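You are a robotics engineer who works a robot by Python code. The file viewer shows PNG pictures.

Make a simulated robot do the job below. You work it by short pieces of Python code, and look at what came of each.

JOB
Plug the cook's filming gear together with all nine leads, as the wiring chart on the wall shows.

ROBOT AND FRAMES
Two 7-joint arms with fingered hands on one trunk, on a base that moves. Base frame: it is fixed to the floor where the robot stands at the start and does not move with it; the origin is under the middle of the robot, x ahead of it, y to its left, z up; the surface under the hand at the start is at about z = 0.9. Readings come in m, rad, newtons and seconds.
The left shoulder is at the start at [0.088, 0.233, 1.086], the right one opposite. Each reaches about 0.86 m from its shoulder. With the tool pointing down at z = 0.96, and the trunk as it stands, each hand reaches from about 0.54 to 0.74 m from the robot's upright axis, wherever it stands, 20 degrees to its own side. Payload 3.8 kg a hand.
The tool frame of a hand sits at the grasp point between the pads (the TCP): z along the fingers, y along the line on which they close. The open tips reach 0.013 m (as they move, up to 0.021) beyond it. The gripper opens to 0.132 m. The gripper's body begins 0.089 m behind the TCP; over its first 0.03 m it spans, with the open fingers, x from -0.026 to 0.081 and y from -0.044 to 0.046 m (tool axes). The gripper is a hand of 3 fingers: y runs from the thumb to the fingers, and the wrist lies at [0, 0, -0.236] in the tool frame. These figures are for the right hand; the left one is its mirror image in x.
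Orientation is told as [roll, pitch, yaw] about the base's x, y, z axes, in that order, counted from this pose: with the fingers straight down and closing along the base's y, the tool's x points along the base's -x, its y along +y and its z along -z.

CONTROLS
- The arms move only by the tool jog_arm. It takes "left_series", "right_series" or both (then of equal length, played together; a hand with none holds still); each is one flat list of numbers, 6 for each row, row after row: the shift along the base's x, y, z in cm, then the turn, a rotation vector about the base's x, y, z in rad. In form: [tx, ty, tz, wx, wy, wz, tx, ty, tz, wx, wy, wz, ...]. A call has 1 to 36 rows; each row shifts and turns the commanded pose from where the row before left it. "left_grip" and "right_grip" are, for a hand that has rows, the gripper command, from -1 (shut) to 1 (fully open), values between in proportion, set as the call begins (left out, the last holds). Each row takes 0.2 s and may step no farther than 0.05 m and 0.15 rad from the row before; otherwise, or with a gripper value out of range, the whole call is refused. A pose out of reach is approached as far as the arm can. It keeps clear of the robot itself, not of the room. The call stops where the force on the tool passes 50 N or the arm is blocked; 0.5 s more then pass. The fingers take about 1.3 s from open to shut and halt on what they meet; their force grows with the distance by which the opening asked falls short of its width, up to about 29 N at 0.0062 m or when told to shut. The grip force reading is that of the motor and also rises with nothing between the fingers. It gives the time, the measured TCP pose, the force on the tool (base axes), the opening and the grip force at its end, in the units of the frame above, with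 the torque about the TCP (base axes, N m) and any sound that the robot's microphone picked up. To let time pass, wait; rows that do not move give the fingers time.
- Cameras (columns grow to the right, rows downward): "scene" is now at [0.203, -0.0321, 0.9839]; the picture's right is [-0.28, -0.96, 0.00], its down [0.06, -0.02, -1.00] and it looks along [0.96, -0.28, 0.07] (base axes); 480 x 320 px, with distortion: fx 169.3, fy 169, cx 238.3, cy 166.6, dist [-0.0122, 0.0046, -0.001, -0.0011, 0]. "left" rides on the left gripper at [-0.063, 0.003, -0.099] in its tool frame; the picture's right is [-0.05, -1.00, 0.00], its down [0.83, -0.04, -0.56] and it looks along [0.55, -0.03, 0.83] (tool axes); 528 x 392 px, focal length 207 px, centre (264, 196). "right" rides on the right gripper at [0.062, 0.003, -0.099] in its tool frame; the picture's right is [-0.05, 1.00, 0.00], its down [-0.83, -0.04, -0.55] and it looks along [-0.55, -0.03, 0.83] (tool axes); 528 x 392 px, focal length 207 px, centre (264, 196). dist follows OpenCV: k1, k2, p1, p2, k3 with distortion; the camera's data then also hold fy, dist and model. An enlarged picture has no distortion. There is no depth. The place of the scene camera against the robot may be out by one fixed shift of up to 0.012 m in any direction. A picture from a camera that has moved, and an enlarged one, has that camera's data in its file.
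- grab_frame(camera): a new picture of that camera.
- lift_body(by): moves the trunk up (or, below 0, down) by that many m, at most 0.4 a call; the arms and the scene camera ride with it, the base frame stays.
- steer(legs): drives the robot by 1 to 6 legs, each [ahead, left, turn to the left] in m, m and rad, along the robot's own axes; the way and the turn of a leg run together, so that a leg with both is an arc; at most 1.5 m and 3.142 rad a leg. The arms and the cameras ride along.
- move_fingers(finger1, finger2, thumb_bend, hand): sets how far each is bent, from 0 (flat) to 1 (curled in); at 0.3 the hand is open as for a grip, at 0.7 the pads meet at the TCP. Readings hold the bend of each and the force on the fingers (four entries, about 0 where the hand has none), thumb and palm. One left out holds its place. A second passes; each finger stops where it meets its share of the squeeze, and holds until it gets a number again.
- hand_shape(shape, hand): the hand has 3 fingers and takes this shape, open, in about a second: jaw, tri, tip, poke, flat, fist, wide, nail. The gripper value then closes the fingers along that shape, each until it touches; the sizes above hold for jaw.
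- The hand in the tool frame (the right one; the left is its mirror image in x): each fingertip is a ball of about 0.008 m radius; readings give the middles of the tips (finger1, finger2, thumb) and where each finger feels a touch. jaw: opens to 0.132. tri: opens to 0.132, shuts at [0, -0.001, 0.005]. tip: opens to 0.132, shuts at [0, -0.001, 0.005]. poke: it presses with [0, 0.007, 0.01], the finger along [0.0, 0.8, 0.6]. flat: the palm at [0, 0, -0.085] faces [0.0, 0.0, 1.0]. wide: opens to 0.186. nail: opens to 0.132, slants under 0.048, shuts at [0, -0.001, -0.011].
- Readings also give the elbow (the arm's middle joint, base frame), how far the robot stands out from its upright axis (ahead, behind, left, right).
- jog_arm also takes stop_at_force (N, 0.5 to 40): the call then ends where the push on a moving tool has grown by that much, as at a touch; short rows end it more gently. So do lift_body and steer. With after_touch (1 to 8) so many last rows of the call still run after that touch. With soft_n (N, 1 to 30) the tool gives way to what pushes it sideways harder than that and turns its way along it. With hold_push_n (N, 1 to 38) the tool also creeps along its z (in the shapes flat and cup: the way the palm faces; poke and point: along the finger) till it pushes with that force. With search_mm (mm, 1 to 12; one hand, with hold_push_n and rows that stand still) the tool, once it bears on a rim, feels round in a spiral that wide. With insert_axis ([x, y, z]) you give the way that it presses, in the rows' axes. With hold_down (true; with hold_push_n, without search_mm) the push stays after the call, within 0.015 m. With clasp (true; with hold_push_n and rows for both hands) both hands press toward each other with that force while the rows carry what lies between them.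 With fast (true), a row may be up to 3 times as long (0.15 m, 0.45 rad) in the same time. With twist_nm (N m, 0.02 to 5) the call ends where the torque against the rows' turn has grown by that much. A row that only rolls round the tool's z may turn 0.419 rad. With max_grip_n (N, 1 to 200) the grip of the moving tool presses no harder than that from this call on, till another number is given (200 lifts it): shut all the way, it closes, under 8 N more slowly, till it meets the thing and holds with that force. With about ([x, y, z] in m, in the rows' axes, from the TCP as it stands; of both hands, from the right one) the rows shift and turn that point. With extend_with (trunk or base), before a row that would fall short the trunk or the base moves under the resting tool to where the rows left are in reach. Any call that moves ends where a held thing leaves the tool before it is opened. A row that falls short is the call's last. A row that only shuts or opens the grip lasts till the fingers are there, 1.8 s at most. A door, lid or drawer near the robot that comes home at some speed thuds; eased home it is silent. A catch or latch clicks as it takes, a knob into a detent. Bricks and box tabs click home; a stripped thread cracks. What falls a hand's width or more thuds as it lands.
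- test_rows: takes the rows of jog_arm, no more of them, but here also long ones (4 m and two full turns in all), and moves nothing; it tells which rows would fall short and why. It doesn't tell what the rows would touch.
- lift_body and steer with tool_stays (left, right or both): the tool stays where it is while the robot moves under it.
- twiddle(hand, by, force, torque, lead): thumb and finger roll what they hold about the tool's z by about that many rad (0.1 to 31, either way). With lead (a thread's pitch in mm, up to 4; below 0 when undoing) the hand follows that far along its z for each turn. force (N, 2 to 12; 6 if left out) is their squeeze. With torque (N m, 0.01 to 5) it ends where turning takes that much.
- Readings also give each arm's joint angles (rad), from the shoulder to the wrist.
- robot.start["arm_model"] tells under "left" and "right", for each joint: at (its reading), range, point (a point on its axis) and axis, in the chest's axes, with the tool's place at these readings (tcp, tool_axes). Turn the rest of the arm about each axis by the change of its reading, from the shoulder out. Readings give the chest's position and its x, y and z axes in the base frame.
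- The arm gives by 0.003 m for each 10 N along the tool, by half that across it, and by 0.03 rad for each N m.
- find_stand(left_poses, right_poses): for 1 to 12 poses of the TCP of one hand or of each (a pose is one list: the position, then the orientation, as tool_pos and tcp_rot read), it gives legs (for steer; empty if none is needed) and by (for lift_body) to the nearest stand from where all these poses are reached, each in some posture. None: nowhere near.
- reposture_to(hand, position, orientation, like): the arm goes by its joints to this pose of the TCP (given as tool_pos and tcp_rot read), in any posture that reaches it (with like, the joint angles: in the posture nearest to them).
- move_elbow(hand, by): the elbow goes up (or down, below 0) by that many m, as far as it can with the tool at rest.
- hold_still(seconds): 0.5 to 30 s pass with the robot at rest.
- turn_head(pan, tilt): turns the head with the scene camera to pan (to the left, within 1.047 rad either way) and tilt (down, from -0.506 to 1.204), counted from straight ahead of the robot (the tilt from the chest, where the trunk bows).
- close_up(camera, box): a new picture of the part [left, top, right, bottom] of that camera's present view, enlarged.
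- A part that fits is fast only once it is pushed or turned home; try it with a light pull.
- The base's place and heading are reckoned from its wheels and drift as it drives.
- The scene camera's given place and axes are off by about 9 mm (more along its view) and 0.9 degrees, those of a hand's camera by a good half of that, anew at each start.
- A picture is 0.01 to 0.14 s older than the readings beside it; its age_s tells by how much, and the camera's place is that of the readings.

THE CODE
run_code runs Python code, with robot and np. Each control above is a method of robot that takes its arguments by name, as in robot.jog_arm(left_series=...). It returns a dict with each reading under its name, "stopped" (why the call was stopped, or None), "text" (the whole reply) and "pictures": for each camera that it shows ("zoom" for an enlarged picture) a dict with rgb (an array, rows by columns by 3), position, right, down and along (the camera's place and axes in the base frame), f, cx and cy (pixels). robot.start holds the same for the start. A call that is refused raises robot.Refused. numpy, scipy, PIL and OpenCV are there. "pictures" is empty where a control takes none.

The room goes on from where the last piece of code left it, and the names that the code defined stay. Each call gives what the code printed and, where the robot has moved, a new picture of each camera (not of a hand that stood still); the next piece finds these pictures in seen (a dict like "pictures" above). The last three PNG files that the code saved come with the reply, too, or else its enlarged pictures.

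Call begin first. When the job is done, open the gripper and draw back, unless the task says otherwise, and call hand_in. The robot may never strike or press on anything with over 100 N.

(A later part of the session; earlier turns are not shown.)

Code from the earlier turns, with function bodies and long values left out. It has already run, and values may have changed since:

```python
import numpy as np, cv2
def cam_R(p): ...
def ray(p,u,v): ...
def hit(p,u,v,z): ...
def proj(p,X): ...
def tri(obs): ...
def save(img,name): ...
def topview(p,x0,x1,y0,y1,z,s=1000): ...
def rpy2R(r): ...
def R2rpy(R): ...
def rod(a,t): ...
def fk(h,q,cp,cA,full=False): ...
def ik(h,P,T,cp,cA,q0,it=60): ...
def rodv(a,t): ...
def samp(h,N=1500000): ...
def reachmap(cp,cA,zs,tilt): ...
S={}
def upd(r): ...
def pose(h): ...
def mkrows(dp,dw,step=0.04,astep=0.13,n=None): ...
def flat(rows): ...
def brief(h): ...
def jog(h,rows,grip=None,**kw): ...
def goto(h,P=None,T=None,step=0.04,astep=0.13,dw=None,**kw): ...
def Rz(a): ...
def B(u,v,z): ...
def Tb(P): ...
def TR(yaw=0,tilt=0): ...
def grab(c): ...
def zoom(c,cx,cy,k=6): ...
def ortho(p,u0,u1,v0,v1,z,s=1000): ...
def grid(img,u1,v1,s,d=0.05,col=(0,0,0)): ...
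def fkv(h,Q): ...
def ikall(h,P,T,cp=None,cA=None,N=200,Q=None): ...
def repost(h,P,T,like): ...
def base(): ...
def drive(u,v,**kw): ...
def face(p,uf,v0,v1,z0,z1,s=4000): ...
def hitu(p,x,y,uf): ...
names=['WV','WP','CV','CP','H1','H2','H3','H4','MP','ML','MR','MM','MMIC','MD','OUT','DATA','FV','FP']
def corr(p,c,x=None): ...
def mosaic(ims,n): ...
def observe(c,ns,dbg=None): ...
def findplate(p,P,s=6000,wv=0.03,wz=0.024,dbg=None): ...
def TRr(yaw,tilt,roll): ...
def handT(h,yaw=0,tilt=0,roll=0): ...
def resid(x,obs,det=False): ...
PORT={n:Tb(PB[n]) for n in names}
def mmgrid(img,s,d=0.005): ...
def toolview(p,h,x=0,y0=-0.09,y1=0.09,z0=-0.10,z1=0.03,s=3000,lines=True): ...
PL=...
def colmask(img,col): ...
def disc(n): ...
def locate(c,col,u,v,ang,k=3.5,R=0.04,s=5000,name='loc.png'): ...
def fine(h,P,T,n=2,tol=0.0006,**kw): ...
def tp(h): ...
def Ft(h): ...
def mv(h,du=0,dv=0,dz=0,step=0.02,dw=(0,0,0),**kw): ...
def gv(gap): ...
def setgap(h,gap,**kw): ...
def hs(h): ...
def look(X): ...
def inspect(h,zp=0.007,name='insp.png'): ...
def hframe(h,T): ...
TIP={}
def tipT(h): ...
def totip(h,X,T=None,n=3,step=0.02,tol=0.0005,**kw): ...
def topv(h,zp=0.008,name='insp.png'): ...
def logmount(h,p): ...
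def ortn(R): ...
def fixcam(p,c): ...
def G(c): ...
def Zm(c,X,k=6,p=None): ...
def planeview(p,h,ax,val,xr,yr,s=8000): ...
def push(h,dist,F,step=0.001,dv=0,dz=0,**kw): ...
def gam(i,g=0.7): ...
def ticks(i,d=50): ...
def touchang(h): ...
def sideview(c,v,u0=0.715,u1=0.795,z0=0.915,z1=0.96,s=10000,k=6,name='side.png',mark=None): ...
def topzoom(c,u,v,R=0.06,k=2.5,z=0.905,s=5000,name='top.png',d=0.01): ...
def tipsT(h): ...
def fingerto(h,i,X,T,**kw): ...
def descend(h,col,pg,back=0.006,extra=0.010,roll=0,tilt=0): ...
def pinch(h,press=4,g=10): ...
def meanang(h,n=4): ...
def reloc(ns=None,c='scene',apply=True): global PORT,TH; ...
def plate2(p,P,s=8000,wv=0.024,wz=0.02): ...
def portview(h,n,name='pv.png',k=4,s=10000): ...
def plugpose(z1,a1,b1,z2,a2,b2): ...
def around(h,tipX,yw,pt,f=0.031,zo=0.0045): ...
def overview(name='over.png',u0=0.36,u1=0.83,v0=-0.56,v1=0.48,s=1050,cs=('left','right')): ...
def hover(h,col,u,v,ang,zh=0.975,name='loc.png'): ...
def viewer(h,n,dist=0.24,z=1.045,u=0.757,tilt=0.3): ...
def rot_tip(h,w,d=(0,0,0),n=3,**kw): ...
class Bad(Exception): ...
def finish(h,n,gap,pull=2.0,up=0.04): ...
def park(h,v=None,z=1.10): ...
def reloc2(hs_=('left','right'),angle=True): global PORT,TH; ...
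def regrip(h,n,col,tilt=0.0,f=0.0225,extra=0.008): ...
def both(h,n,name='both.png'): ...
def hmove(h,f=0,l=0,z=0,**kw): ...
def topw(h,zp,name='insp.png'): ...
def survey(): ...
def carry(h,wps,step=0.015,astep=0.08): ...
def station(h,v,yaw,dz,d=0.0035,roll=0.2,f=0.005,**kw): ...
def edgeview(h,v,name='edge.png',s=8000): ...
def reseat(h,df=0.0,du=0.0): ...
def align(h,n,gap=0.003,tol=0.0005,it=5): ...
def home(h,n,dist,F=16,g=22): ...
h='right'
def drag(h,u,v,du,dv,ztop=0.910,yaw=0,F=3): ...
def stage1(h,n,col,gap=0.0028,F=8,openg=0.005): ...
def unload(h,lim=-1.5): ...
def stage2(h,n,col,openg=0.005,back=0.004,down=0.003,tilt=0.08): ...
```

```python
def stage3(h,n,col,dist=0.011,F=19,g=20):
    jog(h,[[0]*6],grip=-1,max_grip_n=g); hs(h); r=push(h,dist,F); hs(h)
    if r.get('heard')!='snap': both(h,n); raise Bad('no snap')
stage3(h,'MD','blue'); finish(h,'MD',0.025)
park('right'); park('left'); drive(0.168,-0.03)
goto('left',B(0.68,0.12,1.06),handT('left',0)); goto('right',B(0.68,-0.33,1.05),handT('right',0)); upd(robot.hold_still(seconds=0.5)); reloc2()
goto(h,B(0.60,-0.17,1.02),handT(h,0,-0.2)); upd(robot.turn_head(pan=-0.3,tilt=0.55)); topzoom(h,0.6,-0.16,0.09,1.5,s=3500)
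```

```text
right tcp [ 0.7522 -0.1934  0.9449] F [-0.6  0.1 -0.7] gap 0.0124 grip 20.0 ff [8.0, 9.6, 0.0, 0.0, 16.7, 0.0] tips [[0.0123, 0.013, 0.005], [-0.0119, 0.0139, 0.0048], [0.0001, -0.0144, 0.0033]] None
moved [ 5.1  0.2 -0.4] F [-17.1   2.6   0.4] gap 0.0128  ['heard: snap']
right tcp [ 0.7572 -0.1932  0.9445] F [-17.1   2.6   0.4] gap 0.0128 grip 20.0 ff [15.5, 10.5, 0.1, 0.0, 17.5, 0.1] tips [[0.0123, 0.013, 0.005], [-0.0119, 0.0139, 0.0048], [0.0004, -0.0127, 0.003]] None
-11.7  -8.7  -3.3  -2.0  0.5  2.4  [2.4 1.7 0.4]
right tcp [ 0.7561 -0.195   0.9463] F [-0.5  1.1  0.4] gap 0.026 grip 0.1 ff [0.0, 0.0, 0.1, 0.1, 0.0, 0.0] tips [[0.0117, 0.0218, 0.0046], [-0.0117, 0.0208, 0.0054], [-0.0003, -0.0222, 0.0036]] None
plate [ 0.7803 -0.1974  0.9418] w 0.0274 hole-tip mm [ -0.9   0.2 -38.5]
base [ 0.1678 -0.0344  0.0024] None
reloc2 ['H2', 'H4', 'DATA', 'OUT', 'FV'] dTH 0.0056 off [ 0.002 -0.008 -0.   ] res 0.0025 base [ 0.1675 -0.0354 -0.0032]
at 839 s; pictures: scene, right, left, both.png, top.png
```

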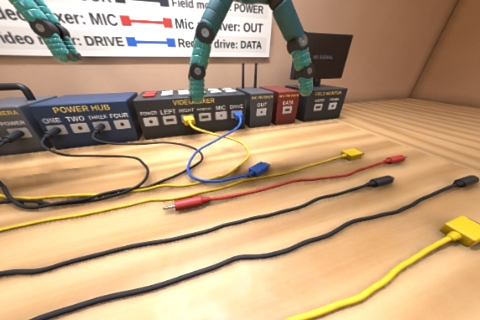

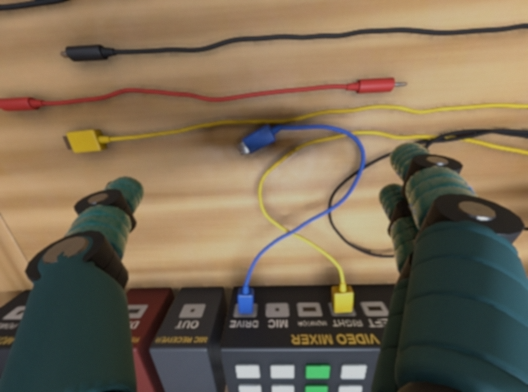

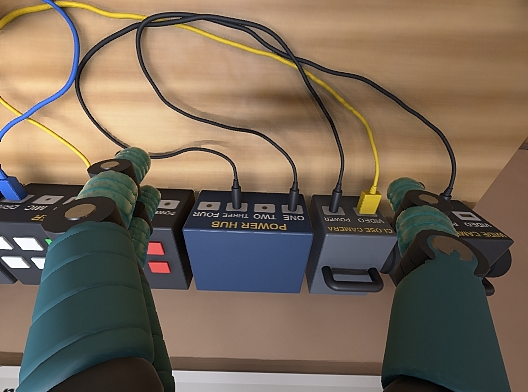

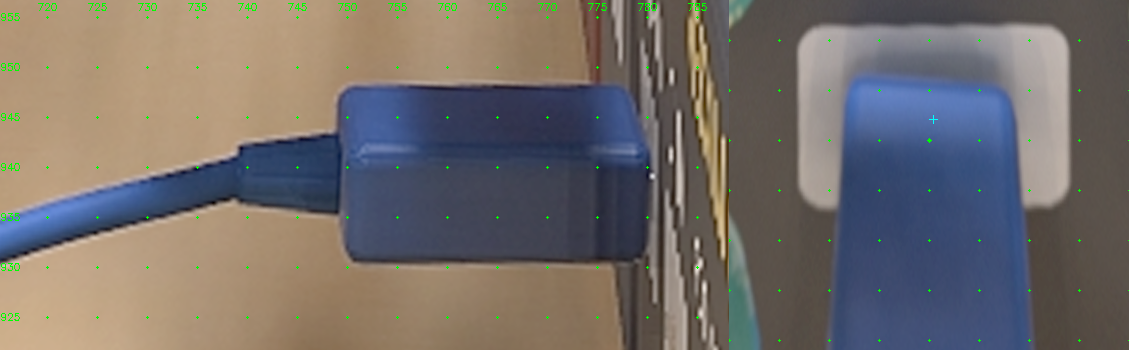

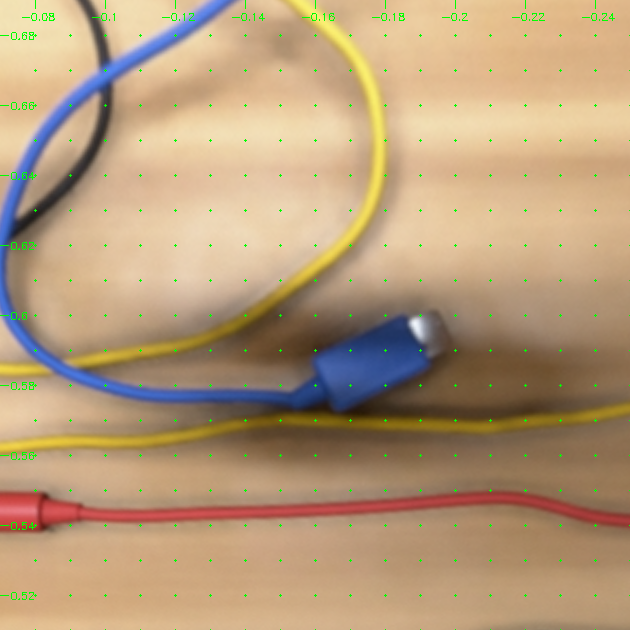

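```python
def shove(h,u,v,ang,dist,zc=0.9125):
    d=np.array([np.cos(ang),np.sin(ang)]); yaw=ang+(np.pi/2 if h=='right' else -np.pi/2)
    upd(robot.move_fingers(finger1=0.3,finger2=0.3,thumb_bend=0.0,hand=h)); upd(robot.hold_still(seconds=0.5))
    T=handT(h,yaw); o=np.mean(S[h+'_fingertips'][:2],0); c=np.array([u,v])-0.026*d
    fine(h,B(*c,0.96)-T@o,T,n=1); fine(h,B(*c,0.932)-T@o,T,n=2,stop_at_force=3); print(tipsT(h))
    r=jog(h,mkrows([0,0,zc-np.mean(tipsT(h)[:2,2])],[0,0,0],step=0.002),stop_at_force=2.5); print(r['stopped'],tipsT(h)[:2])
    r=jog(h,mkrows(B(*(d*(dist+0.004)),0),[0,0,0],step=0.003),stop_at_force=4); print(r['stopped'])
    mv(h,*(-0.003*d),0); mv(h,dz=0.06,step=0.01); upd(robot.hand_shape(shape='jaw',hand=h))
shove(h,0.586,-0.176,-1.10,0.047)
pg=hover(h,'blue',0.607,-0.218,-1.10); topzoom(h,0.6,-0.21,0.06,1.8,s=3500)
```

```text
[[ 0.5645 -0.1585  0.9328]
 [ 0.5847 -0.1481  0.9329]
 [ 0.6517 -0.3047  0.9474]]
None [[ 0.5661 -0.1581  0.9109]
 [ 0.5863 -0.1476  0.911 ]]
None
plug [ 0.6059 -0.223  -1.1659] size 0.0355 0.0171
at 857 s; pictures: scene, right, loc.png, top.png
```

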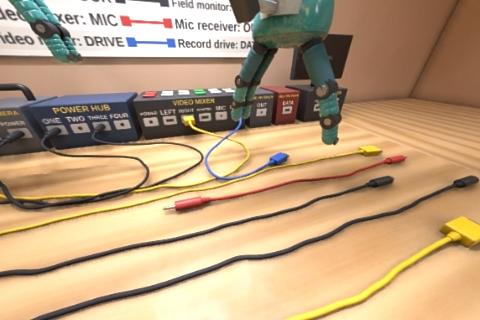

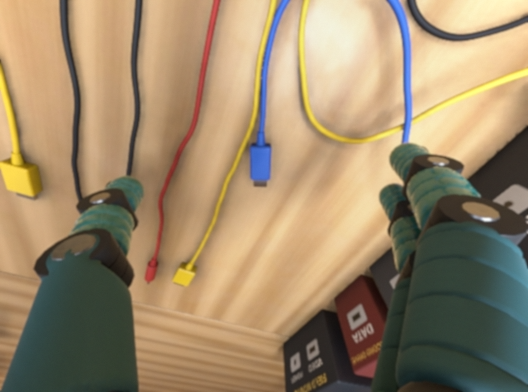

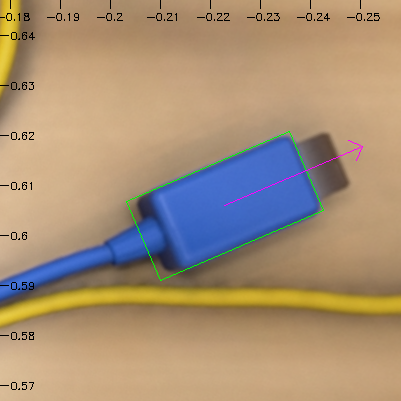

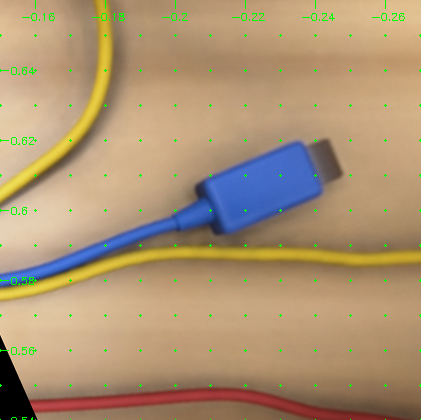

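```python
def rake(h,u,v,ang,dist,zc=0.9092):
    d=np.array([np.cos(ang),np.sin(ang)]); shove(h,*(np.array([u,v])+0.026*d),ang,dist-0.004,zc)
rake(h,0.602,-0.274,-np.pi,0.034)
pg=hover(h,'blue',0.606,-0.223,-1.166); topzoom(h,0.6,-0.22,0.06,1.8,s=3500)
```

```text
[[ 0.6023 -0.262   0.9348]
 [ 0.603  -0.2849  0.9343]
 [ 0.4321 -0.2744  0.9466]]
None [[ 0.6035 -0.2649  0.9077]
 [ 0.6042 -0.2878  0.9072]]
None
plug [ 0.6049 -0.2227 -1.176 ] size 0.035 0.0172
at 874 s; pictures: scene, right, loc.png, top.png
```

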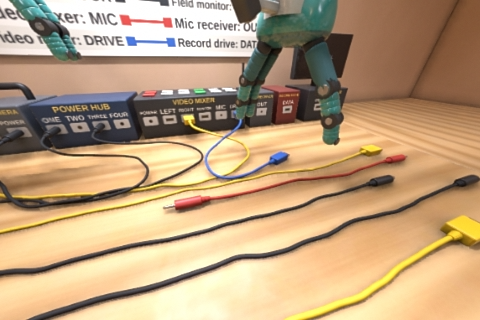

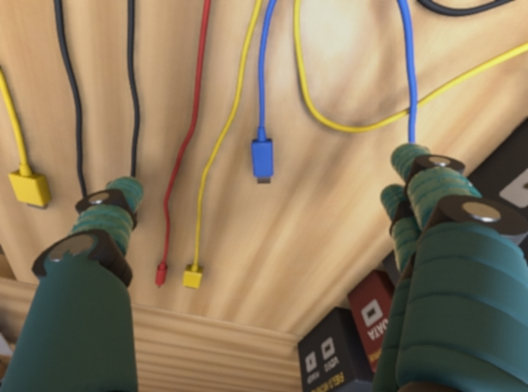

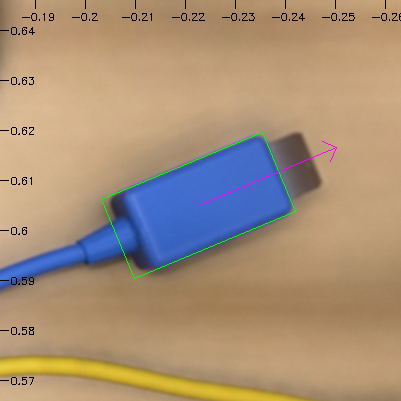

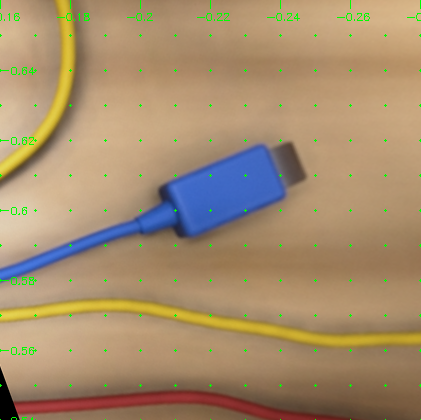

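```python
descend(h,'blue',pg,back=0.0045,extra=0.006)
if tp(h)[2]>0.9165: raise Bad('stands on something')
pinch(h,3,12)
mv(h,dz=0.04,step=0.008); r=jog(h,[[0]*6],grip=-1,max_grip_n=16); hs(h)
carry(h,[(0.68,-0.32,0.965,-0.4)])
TIP[h]=dict(o=np.array([0.027,-0.002,0.0087]),T=handT(h,0.0,0.0))
totip(h,PORT['DATA']+[-0.025,0,0.008],n=1,step=0.01,astep=0.08)
viewer('left','DATA',0.32)
totip(h,PORT['DATA']+[-0.006,0,0],n=2,stop_at_force=3); upd(robot.hold_still(seconds=0.5)); hs(h); d=both(h,'DATA'); topv(h,0.008)
```

```text
touch z 0.9146 True err [0.0012 0.0019]
right tcp [ 0.6058 -0.216   0.9146] F [ 0.3 -0.6  1.3] gap 0.0238 grip 0.1 ff [0.0, 1.3, 0.0, 0.0, 0.0, 0.0] tips [[0.0127, 0.0192, 0.0051], [-0.0117, 0.0194, 0.0047], [0.0008, -0.0212, 0.0031]] stopped in row 11 (right hand): the force on the tool changed by as much as was asked; the commanded pose now lies on the row's line, as far along as the tool got
pressed [ 0.6058 -0.216   0.9145] [-0.5  0.   4.1]
right tcp [ 0.6063 -0.2158  0.9142] F [-0.6 -0.3  1.5] gap 0.0149 grip 11.3 ff [6.8, 5.7, 0.0, 0.0, 10.0, 0.1] tips [[0.0117, 0.0147, 0.0054], [-0.012, 0.0143, 0.0044], [0.0004, -0.0144, 0.0032]] None
[16.0, 16.0, 1.0]
right tcp [ 0.607  -0.2158  0.9531] F [-0.6  0.5  0.1] gap 0.0149 grip 16.7 ff [6.7, 6.4, 0.0, 0.0, 13.2, 0.1] tips [[0.0117, 0.0147, 0.0054], [-0.012, 0.0143, 0.0044], [0.0004, -0.0144, 0.0032]] None
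at [ 0.68  -0.322  0.967] F [ 0.3  0.7 -0.7] gap 0.0149 [-4.0, -14.0, 2.0]
left p [ 0.7183 -0.2461  1.0501] rot [0.003, 0.299, 1.274] F [-1.0, 0.6, 0.4] gap 0.1317 q [1.808, 0.532, -1.33, 0.85, 1.936, -1.457, -2.443] stop None
right tcp [ 0.75   -0.3392  0.9491] F [ 0.4 -0.6 -0.5] gap 0.0144 grip 16.0 ff [7.1, 6.7, 0.2, 0.1, 13.7, 0.0] tips [[0.0125, 0.013, 0.0059], [-0.0115, 0.0146, 0.0052], [0.0004, -0.0144, 0.0032]] None
plate [ 0.7817 -0.3413  0.9369] w 0.028 hole-tip mm [ 4.8 -0.1 -3.7]
at 898 s; pictures: scene, right, left, both.png, insp.png
```

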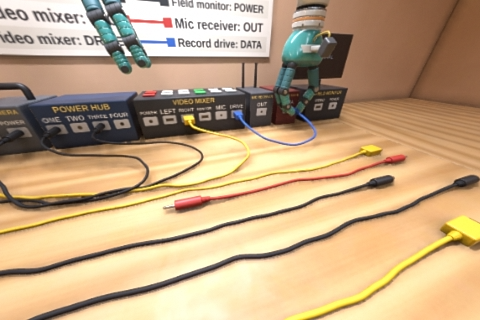

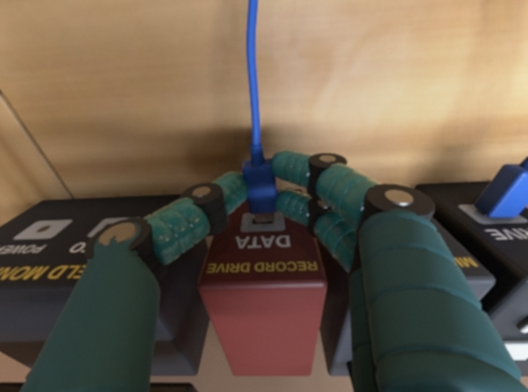

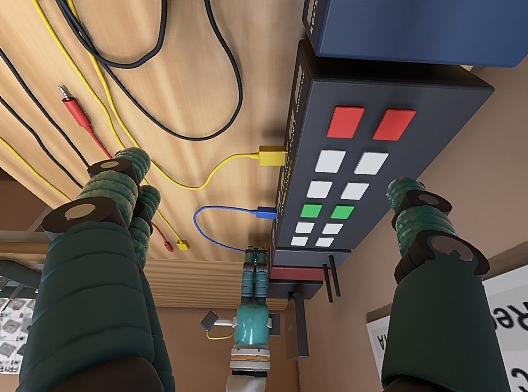

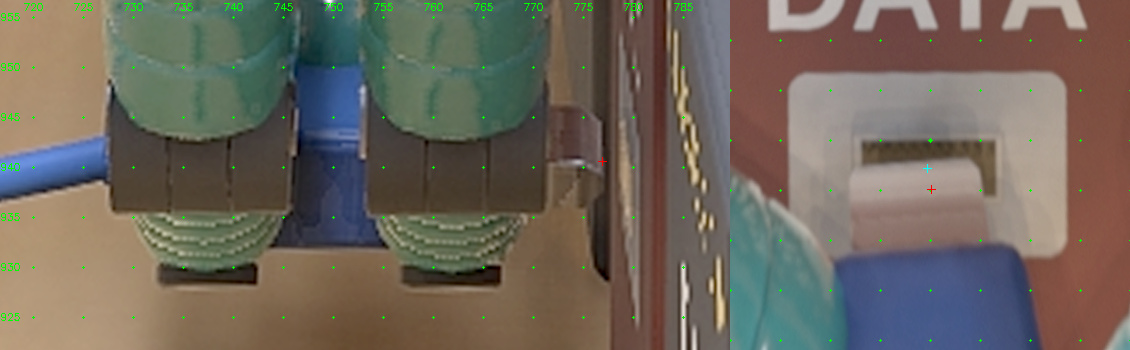

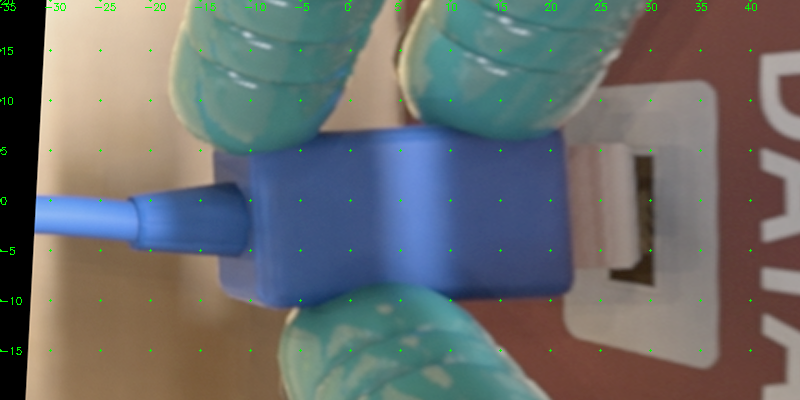

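```python
for n in names: PORT[n]=PORT[n]+[-0.002,0,0]
TIP[h]['o']=np.array([0.0272,-0.0006,0.008])
mv(h,-0.002,0,0); rot_tip(h,(0.02,0,-0.03),(0,0,-0.001))
stage1(h,'DATA','blue')
```

```text
plate [ 0.7797 -0.3408  0.9401] w 0.0272 hole-tip mm [ 4.8 -2.  -0.5]
plate [ 0.7797 -0.3405  0.9401] w 0.0274 hole-tip mm [ 3.1  0.5 -1. ]
plate [ 0.7797 -0.342   0.9403] w 0.0275 hole-tip mm [ 2.6  0.6 -0.5]
plate [ 0.7797 -0.3409  0.9407] w 0.0274 hole-tip mm [2.8 0.6 0.2]
plate [ 0.7797 -0.3406  0.9404] w 0.0271 hole-tip mm [ 1.8 -0.4  1.1]
plate [ 0.7797 -0.3406  0.9405] w 0.027 hole-tip mm [ 1.8 -0.5  1.1]
moved [ 5.9 -0.9  2. ] F [-7.8  0.2  0.7] gap 0.0143  []
no plate; map-tip mm [-4.7  0.2 -0.7]
right tcp [ 0.7575 -0.3403  0.9487] F [-7.8  0.2  0.7] gap 0.0143 grip 15.9 ff [7.8, 6.3, 0.1, 0.0, 13.7, 0.0] tips [[0.0125, 0.013, 0.0059], [-0.011, 0.0153, 0.0058], [0.0004, -0.0149, 0.0037]] None
at 906 s; pictures: scene, right, both.png
```

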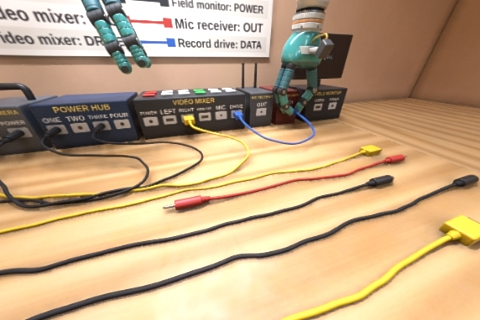

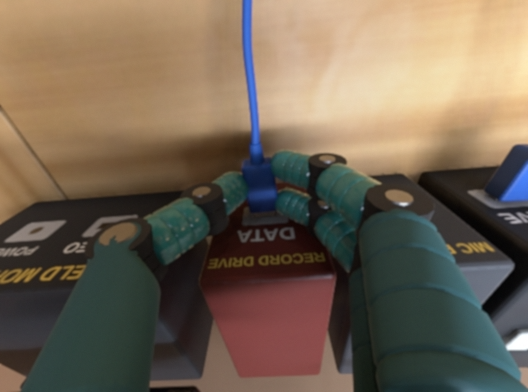

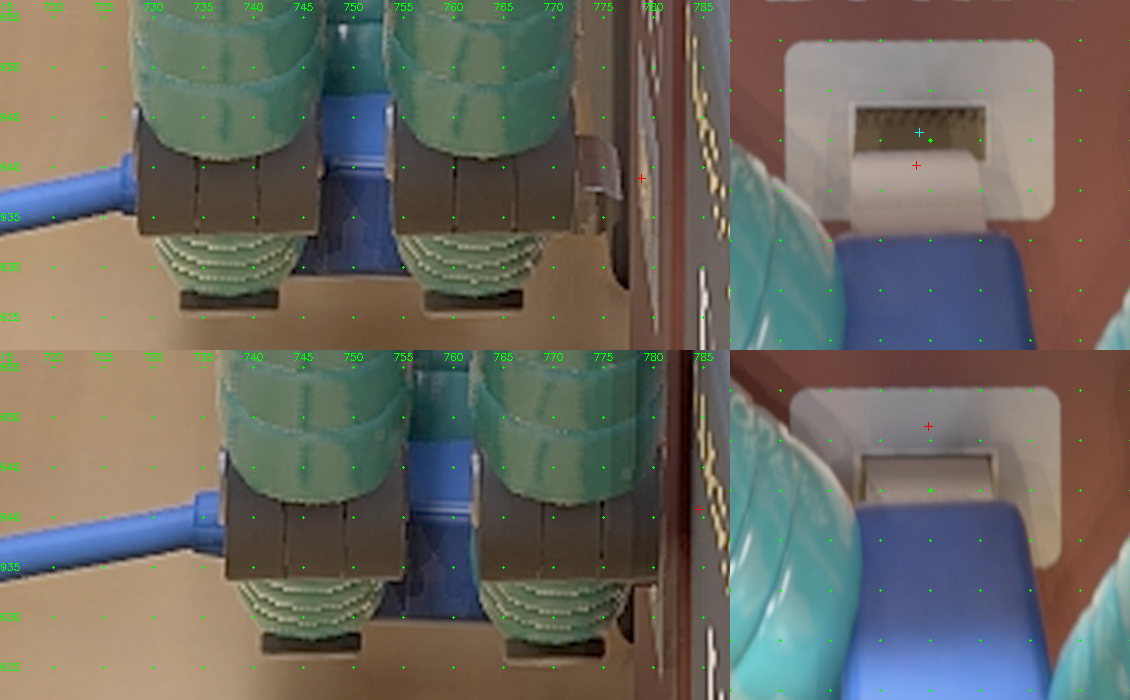

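```python
stage2(h,'DATA','blue'); stage3(h,'DATA','blue'); finish(h,'DATA',0.025)
park('right')
pg=hover(h,'red',0.54,-0.412,-np.pi/2); brief(h)
```

```text
unloaded [-0.8 -0.   0.1]
right tcp [ 0.7562 -0.3392  0.949 ] F [0.  0.5 0.3] gap 0.021 grip 0.1 ff [0.0, 0.0, 0.0, 0.1, 0.0, 0.1] tips [[0.0123, 0.018, 0.0052], [-0.0124, 0.0181, 0.0052], [0.0, -0.0191, 0.0044]] None
right tcp [ 0.7522 -0.3414  0.9451] F [ 0.4  0.8 -0.1] gap 0.0212 grip 0.0 ff [0.0, 0.0, 0.0, 0.0, 0.0, 0.1] tips [[0.0123, 0.018, 0.0052], [-0.0124, 0.0181, 0.0052], [0.0, -0.0204, 0.0041]] None
no plate; map-tip mm [0.4 0.9 0.7]
right tcp [ 0.7522 -0.3412  0.9449] F [0.6 1.2 0.5] gap 0.0116 grip 20.0 ff [2.6, 4.2, 0.0, 0.1, 6.3, 0.1] tips [[0.0121, 0.0137, 0.0052], [-0.0118, 0.0143, 0.0046], [0.0003, -0.0151, 0.0038]] None
moved [ 5.1  0.4 -0.9] F [-11.8   2.   -0.4] gap 0.0123  ['heard: snap']
right tcp [ 0.7573 -0.3408  0.944 ] F [-11.8   2.   -0.4] gap 0.0123 grip 20.3 ff [11.4, 10.7, 0.1, 0.0, 18.1, 0.1] tips [[0.0121, 0.0137, 0.0052], [-0.0118, 0.0143, 0.0046], [0.0002, -0.013, 0.0025]] None
-11.0  -6.5  -3.4  -4.4  -3.2  -0.4  -0.0  1.9  3.9  [3.9 1.5 0. ]
right tcp [ 0.7531 -0.3412  0.9449] F [ 0.1  1.1 -0.5] gap 0.0263 grip 0.2 ff [0.0, 0.0, 0.0, 0.0, 0.1, 0.0] tips [[0.0124, 0.0212, 0.0048], [-0.0116, 0.0208, 0.005], [0.0006, -0.0219, 0.0036]] None
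no plate; map-tip mm [  1.2  -1.  -39.5]
plug [ 0.5393 -0.4084 -1.5877] size 0.0352 0.0118
right p [ 0.4014 -0.5407  0.9751] rot [0.0, -0.001, -1.869] F [0.2, 0.0, 0.7] gap 0.1314 q [1.848, 1.637, -1.815, 2.063, 1.773, -1.262, 0.716] stop None
at 933 s; pictures: scene, right, insp.png, both.png, loc.png
```

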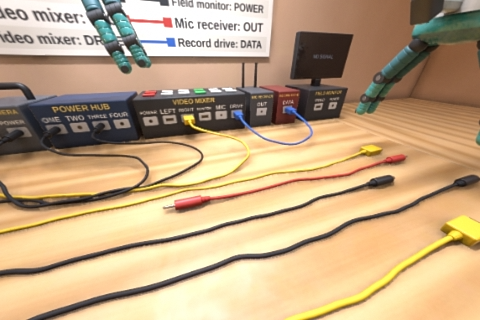

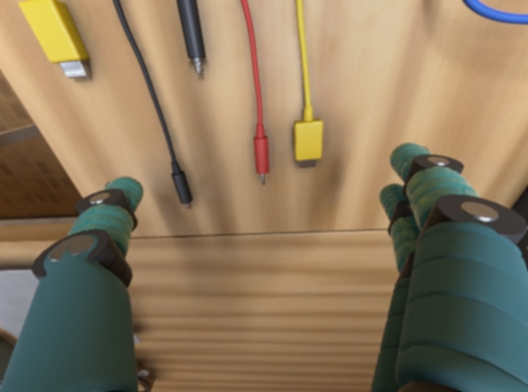

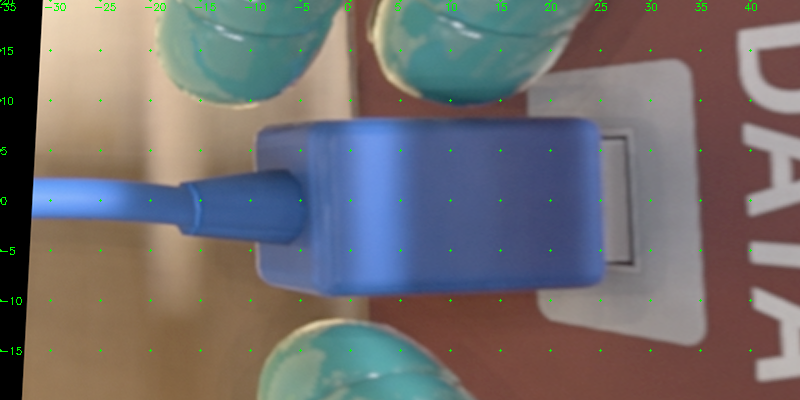

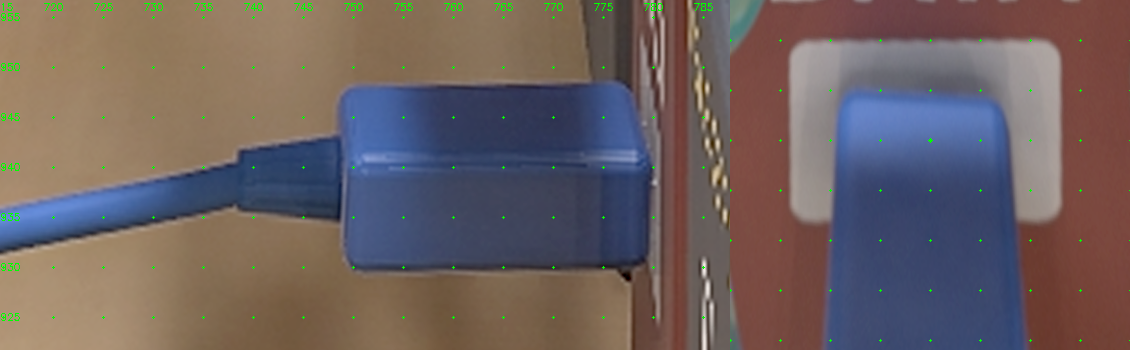

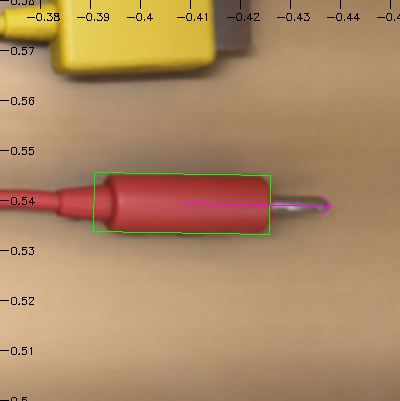

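```python
descend(h,'red',np.array([0.5393,-0.4095,-1.588]),back=0.006,extra=0.006)
if tp(h)[2]>0.9165: raise Bad('stands on something')
a=topv(h,0.008)
pinch(h,4,10)
mv(h,dz=0.02,step=0.008); print(meanang(h,2)); hs(h)
carry(h,[(0.535,-0.52,0.94,-1.57)])
upd(robot.turn_head(pan=-0.5,tilt=0.55)); b=topv(h,0.008); save(np.vstack([a,b]),'insp.png')
```

```text
touch z 0.9149 True err [-0.0015  0.0008]
right tcp [ 0.5394 -0.4028  0.9149] F [ 0.6 -0.8  1.8] gap 0.018 grip 0.0 ff [1.3, 0.0, 0.0, 0.0, 0.0, 0.1] tips [[0.0119, 0.0156, 0.0052], [-0.0121, 0.0169, 0.0046], [-0.0006, -0.0182, 0.0039]] stopped in row 11 (right hand): the force on the tool changed by as much as was asked; the commanded pose now lies on the row's line, as far along as the tool got
pressed [ 0.5395 -0.4027  0.9147] [-0.2 -0.7  3.3]
right tcp [ 0.541  -0.4035  0.9144] F [-0.5  0.4  4.2] gap 0.0085 grip 9.9 ff [4.1, 5.3, 0.0, 0.1, 10.3, 0.0] tips [[0.0121, 0.0106, 0.0052], [-0.0117, 0.0116, 0.0047], [0.0, -0.0117, 0.004]] None
[9.0, 25.0, 39.0]
[ 8. 22. 16.]
right tcp [ 0.5403 -0.4032  0.9327] F [0.1 0.9 0.2] gap 0.0084 grip 9.9 ff [3.9, 3.9, 0.0, 0.1, 7.9, 0.0] tips [[0.0121, 0.0106, 0.0052], [-0.0117, 0.0116, 0.0047], [0.0, -0.0117, 0.004]] None
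at [ 0.536 -0.52   0.941] F [ 0.2 -0.3  0.8] gap 0.0084 [5.0, 16.0, 22.0]
at 949 s; pictures: scene, right, insp.png
```

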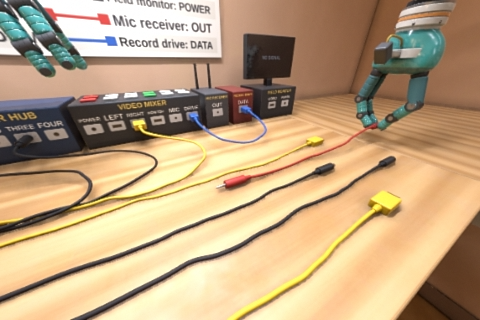

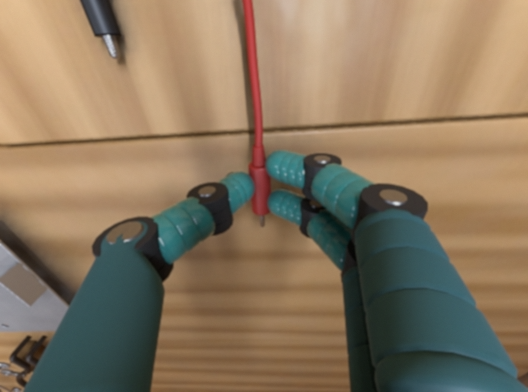

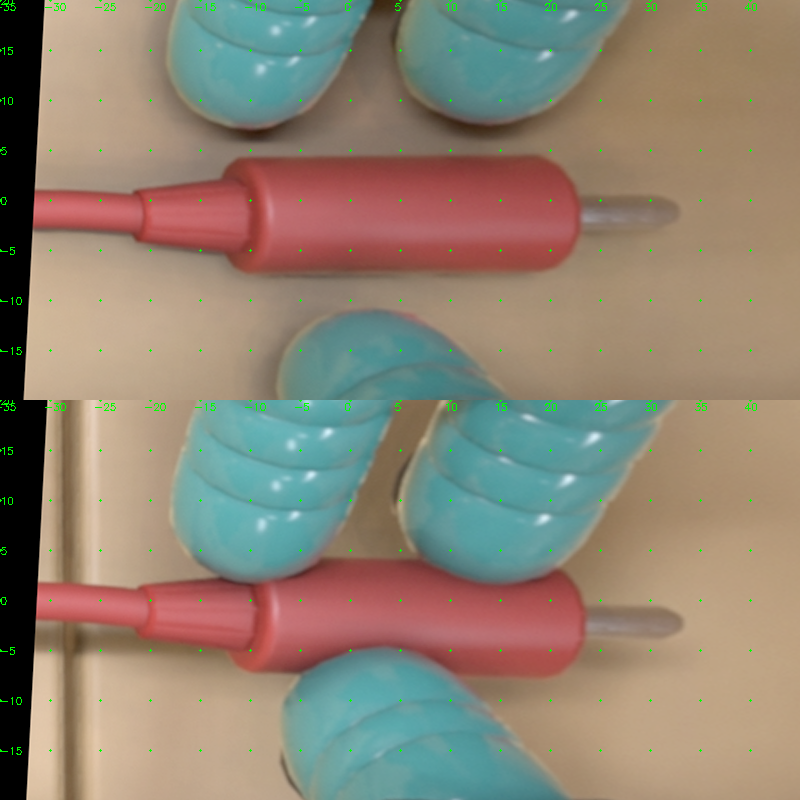

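```python
TIP[h]=dict(o=np.array([0.033,-0.0023,0.0087]),T=handT(h,0.03,0.0))
carry(h,[(0.60,-0.48,0.965,-0.9),(0.675,-0.39,0.98,-0.2),(0.70,-0.28,0.98,0.03)])
totip(h,PORT['OUT']+[-0.022,0,0.008],n=1,step=0.01,astep=0.08)
viewer('left','OUT',0.28)
totip(h,PORT['OUT']+[-0.006,0,0],n=2,stop_at_force=3); print(meanang(h,2)); hs(h); d=both(h,'OUT')
```

```text
at [ 0.6   -0.481  0.964] F [-0.2  0.4 -1.3] gap 0.0076 [20.0, 5.0, 15.0]
at [ 0.676 -0.389  0.981] F [-0.   0.1 -0.3] gap 0.0076 [24.0, 9.0, 16.0]
at [ 0.699 -0.282  0.978] F [-0.6  0.2 -0.3] gap 0.0081 [0.0, 17.0, 15.0]
[15. 14. 19.]
right tcp [ 0.7407 -0.268   0.9492] F [-0.3  0.3 -0.1] gap 0.008 grip 10.3 ff [4.1, 3.8, 0.0, 0.0, 8.3, 0.0] tips [[0.0121, 0.0106, 0.0052], [-0.0117, 0.0116, 0.0047], [0.0, -0.0117, 0.004]] None
plate [ 0.7797 -0.2681  0.9411] w 0.027 hole-tip mm [6.3 1.7 0.4]
at 962 s; pictures: scene, right, left, both.png
```

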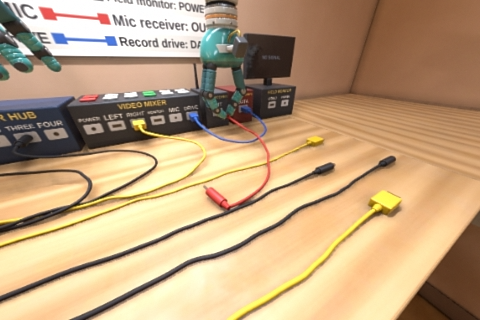

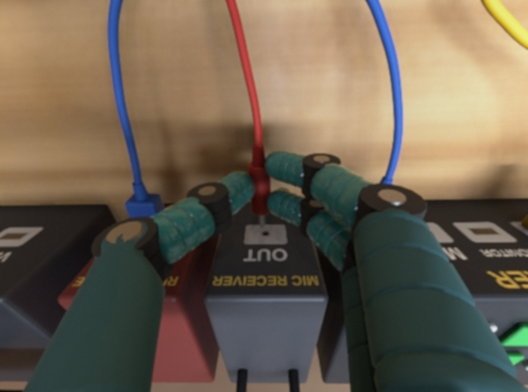

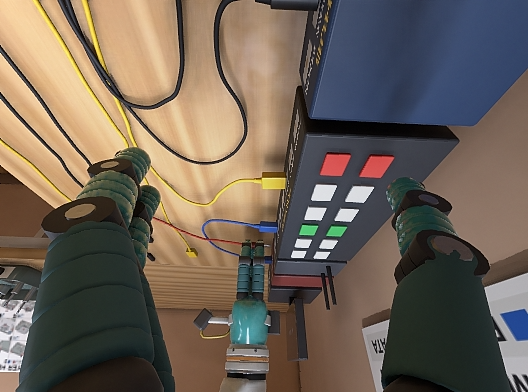

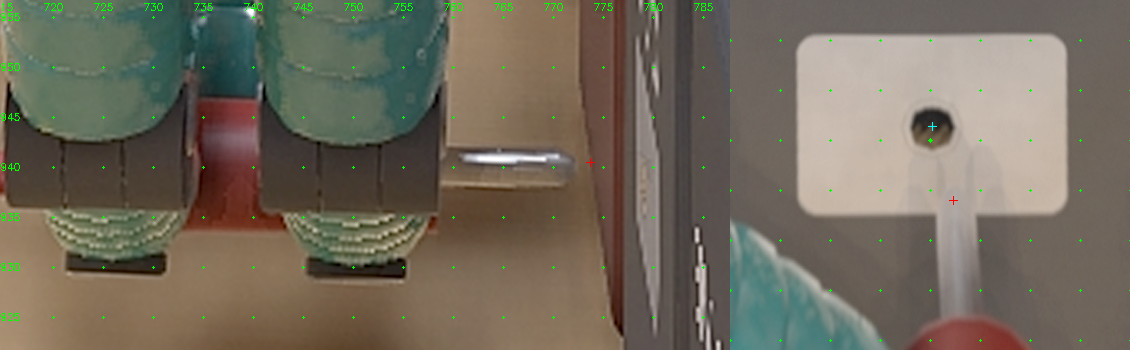

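```python
for n in names: PORT[n]=PORT[n]+[0.0006,0,0]
TIP[h]['o']=np.array([0.033,-0.0026,0.0086])
align(h,'OUT',0.0025,tol=0.0004,it=6); both(h,'OUT',None); a=both.img
r=push(h,0.0095,3); both(h,'OUT',None); save(np.vstack([a,both.img]),'both.png'); print(meanang(h,2)); hs(h)
```

```text
plate [ 0.7803 -0.268   0.9404] w 0.0271 hole-tip mm [ 6.8  2.  -0.4]
plate [ 0.7803 -0.2674  0.94  ] w 0.0272 hole-tip mm [ 2.7 -0.7  0.3]
plate [ 0.7803 -0.2673  0.9406] w 0.0274 hole-tip mm [ 3.   0.8 -0.2]
plate [ 0.7803 -0.2674  0.9401] w 0.0274 hole-tip mm [ 3.2 -0.9 -0.1]
plate [ 0.7803 -0.2671  0.9394] w 0.0272 hole-tip mm [2.4 1.2 0.1]
plate [ 0.7803 -0.2674  0.9388] w 0.0274 hole-tip mm [ 3.8  0.7 -0.6]
plate [ 0.7803 -0.2674  0.9388] w 0.0274 hole-tip mm [ 3.8  0.7 -0.6]
moved [ 7.8  2.2 -0.3] F [-1.6  0.4  0.5] gap 0.0073 stopped in row 10 (right hand): the force on the tool change []
plate [ 0.7803 -0.267   0.9391] w 0.0272 hole-tip mm [-3.9  0.2  0.6]
[18. 12. 24.]
right tcp [ 0.7519 -0.2646  0.9475] F [-1.7 -0.3  0.5] gap 0.0073 grip 9.7 ff [3.9, 4.0, 0.0, 0.0, 7.8, 0.0] tips [[0.0121, 0.0106, 0.0052], [-0.0117, 0.0116, 0.0047], [0.0, -0.0117, 0.004]] None
at 972 s; pictures: scene, right, both.png
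```

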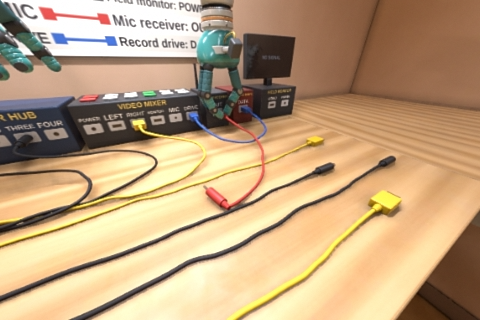

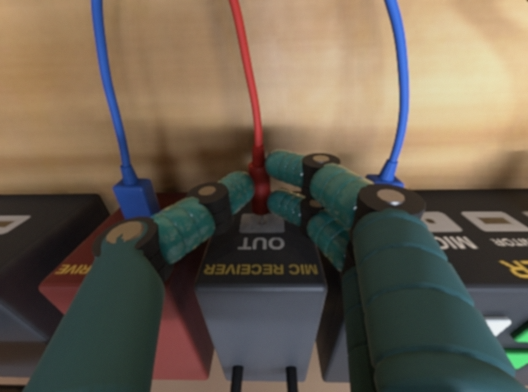

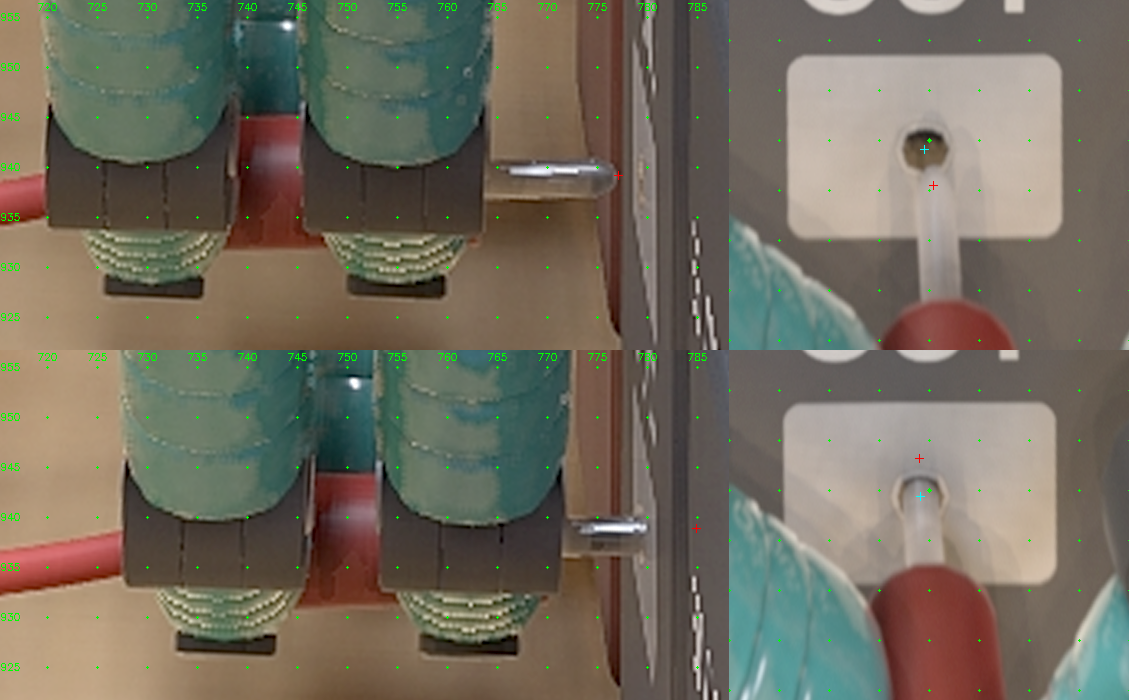

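```python
jog(h,[[0]*6],grip=-1,max_grip_n=18); hs(h)
r=push(h,0.010,10); both(h,'OUT'); print(meanang(h,2)); hs(h); print(Tb(S['right_moment']))
```

```text
right tcp [ 0.7519 -0.2645  0.9476] F [-0.6 -0.1  0.6] gap 0.0073 grip 18.0 ff [6.7, 7.0, 0.0, 0.0, 13.8, 0.1] tips [[0.0127, 0.0101, 0.0049], [-0.0117, 0.0098, 0.0045], [0.0009, -0.0108, 0.0033]] None
moved [ 4.8 -0.7  0.4] F [-4.5  0.4  2.6] gap 0.0071 stopped in row 10 (right hand): the force on the tool change []
no plate; map-tip mm [-9.  -1.   0.5]
[18. 16. 30.]
right tcp [ 0.7567 -0.2651  0.9483] F [-3.6 -1.1  1.2] gap 0.0071 grip 18.2 ff [6.7, 6.9, 0.1, 0.1, 13.1, 0.0] tips [[0.0127, 0.0101, 0.0049], [-0.0117, 0.0098, 0.0045], [0.0009, -0.0108, 0.0033]] None
[ 0.0353  0.0213 -0.01  ]
at 976 s; pictures: scene, right, both.png
```

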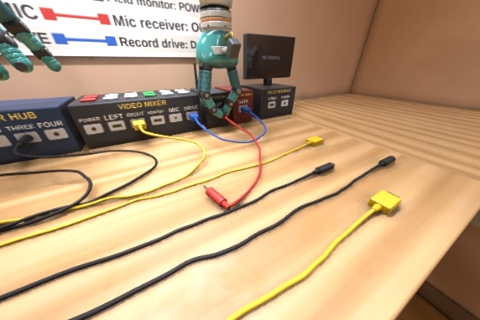

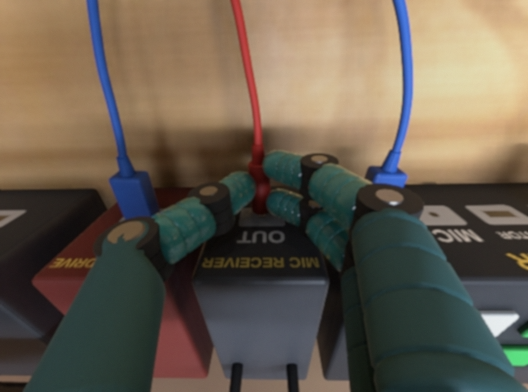

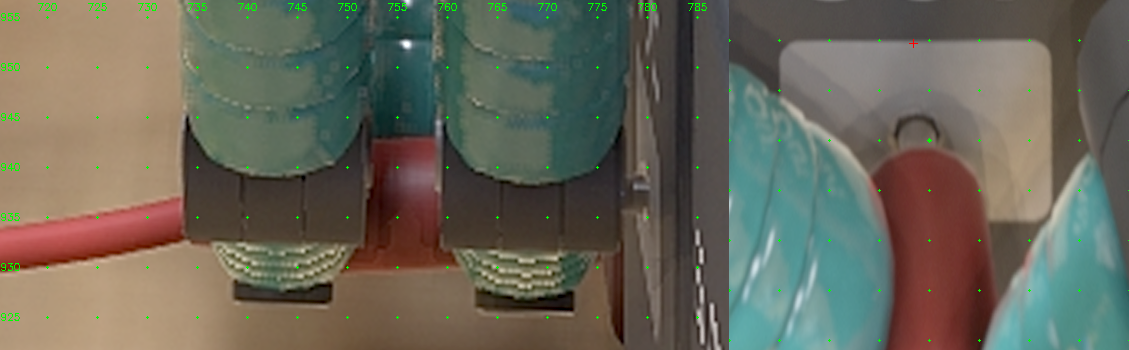

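```python
stage2(h,'OUT','red',openg=0.007,back=0.004,down=0.005,tilt=0.06)
```

```text
unloaded [-1.4  0.3  2.6]
right tcp [ 0.7568 -0.2651  0.9475] F [ 0.4 -0.6 -0.5] gap 0.019 grip 0.1 ff [0.0, 0.0, 0.1, 0.0, 0.0, 0.0] tips [[0.0125, 0.0179, 0.0049], [-0.0117, 0.0169, 0.0055], [0.0002, -0.0182, 0.0038]] None
right tcp [ 0.753  -0.2656  0.9424] F [ 0.5  0.1 -0.8] gap 0.0193 grip 0.0 ff [0.0, 0.0, 0.0, 0.0, 0.0, 0.1] tips [[0.0119, 0.0185, 0.0052], [-0.0117, 0.0169, 0.0055], [0.0002, -0.0182, 0.0038]] None
plate [ 0.7803 -0.2673  0.9407] w 0.0271 hole-tip mm [-5.8  0.1  4.3]
at 980 s; pictures: scene, right, both.png, insp.png
```

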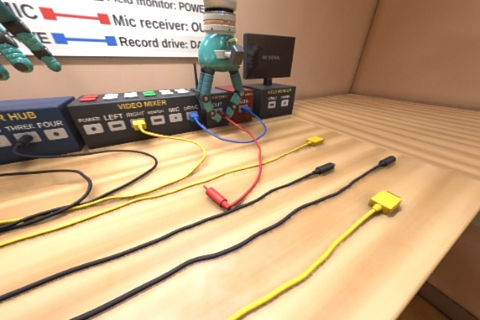

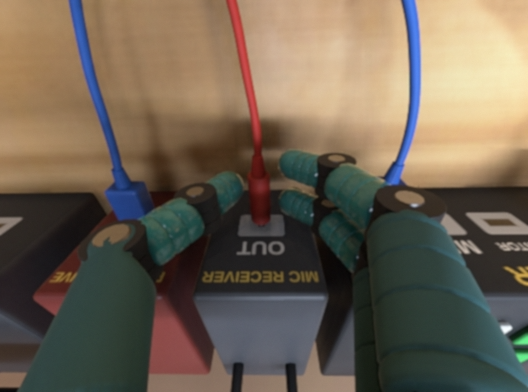

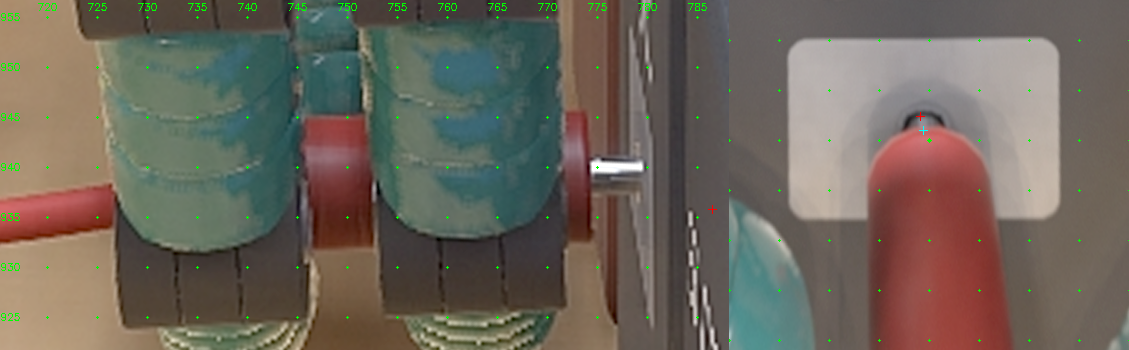

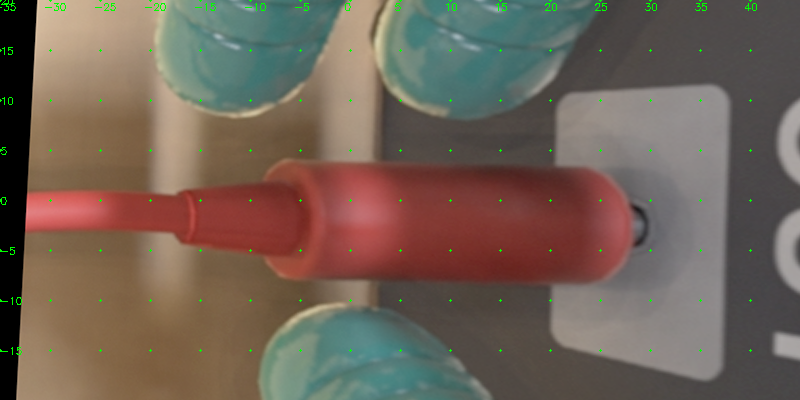

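```python
mv(h,0,0,0.001)
stage3(h,'OUT','red',dist=0.011,F=17); finish(h,'OUT',0.021)
park('right'); park('left')
goto(h,B(0.55,-0.2,1.02),handT(h,0,-0.2)); upd(robot.hold_still(seconds=0.5)); topzoom(h,0.54,-0.18,0.08,1.6,s=3500); brief(h)
```

```text
right tcp [ 0.7522 -0.2654  0.9438] F [-0.1 -0.4  0.2] gap 0.0086 grip 10.2 ff [1.2, 1.3, 0.0, 0.1, 2.6, 0.0] tips [[0.0121, 0.0114, 0.0046], [-0.0121, 0.0126, 0.0046], [-0.0003, -0.014, 0.0041]] None
moved [ 5.8 -0.5 -0.5] F [-13.   -0.8   0.9] gap 0.0075  ['heard: snap']
right tcp [ 0.758  -0.266   0.9433] F [-13.   -0.8   0.9] gap 0.0075 grip 20.0 ff [11.3, 9.0, 0.1, 0.1, 18.6, 0.0] tips [[0.012, 0.0101, 0.0054], [-0.012, 0.0116, 0.0049], [-0.0008, -0.0126, 0.003]] None
-11.3  -6.9  -3.8  -1.8  -0.7  -0.5  2.2  [ 2.2 -0.8 -0.2]
right tcp [ 0.7563 -0.2651  0.9433] F [-0.3 -0.6 -0.7] gap 0.0205 grip 0.0 ff [0.0, 0.0, 0.0, 0.0, 0.1, 0.0] tips [[0.0124, 0.0178, 0.0046], [-0.0122, 0.0183, 0.0048], [0.0001, -0.0192, 0.0041]] None
plate [ 0.7803 -0.2672  0.9404] w 0.0271 hole-tip mm [ -7.1  -0.  -36.8]
right p [ 0.464  -0.3515  1.0219] rot [0.0, 0.202, -0.305] F [-0.1, -0.3, 0.5] gap 0.1306 q [1.927, 1.089, -1.632, 1.881, 2.061, -1.44, -0.48] stop None
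at 1002 s; pictures: scene, right, left, both.png, top.png
```

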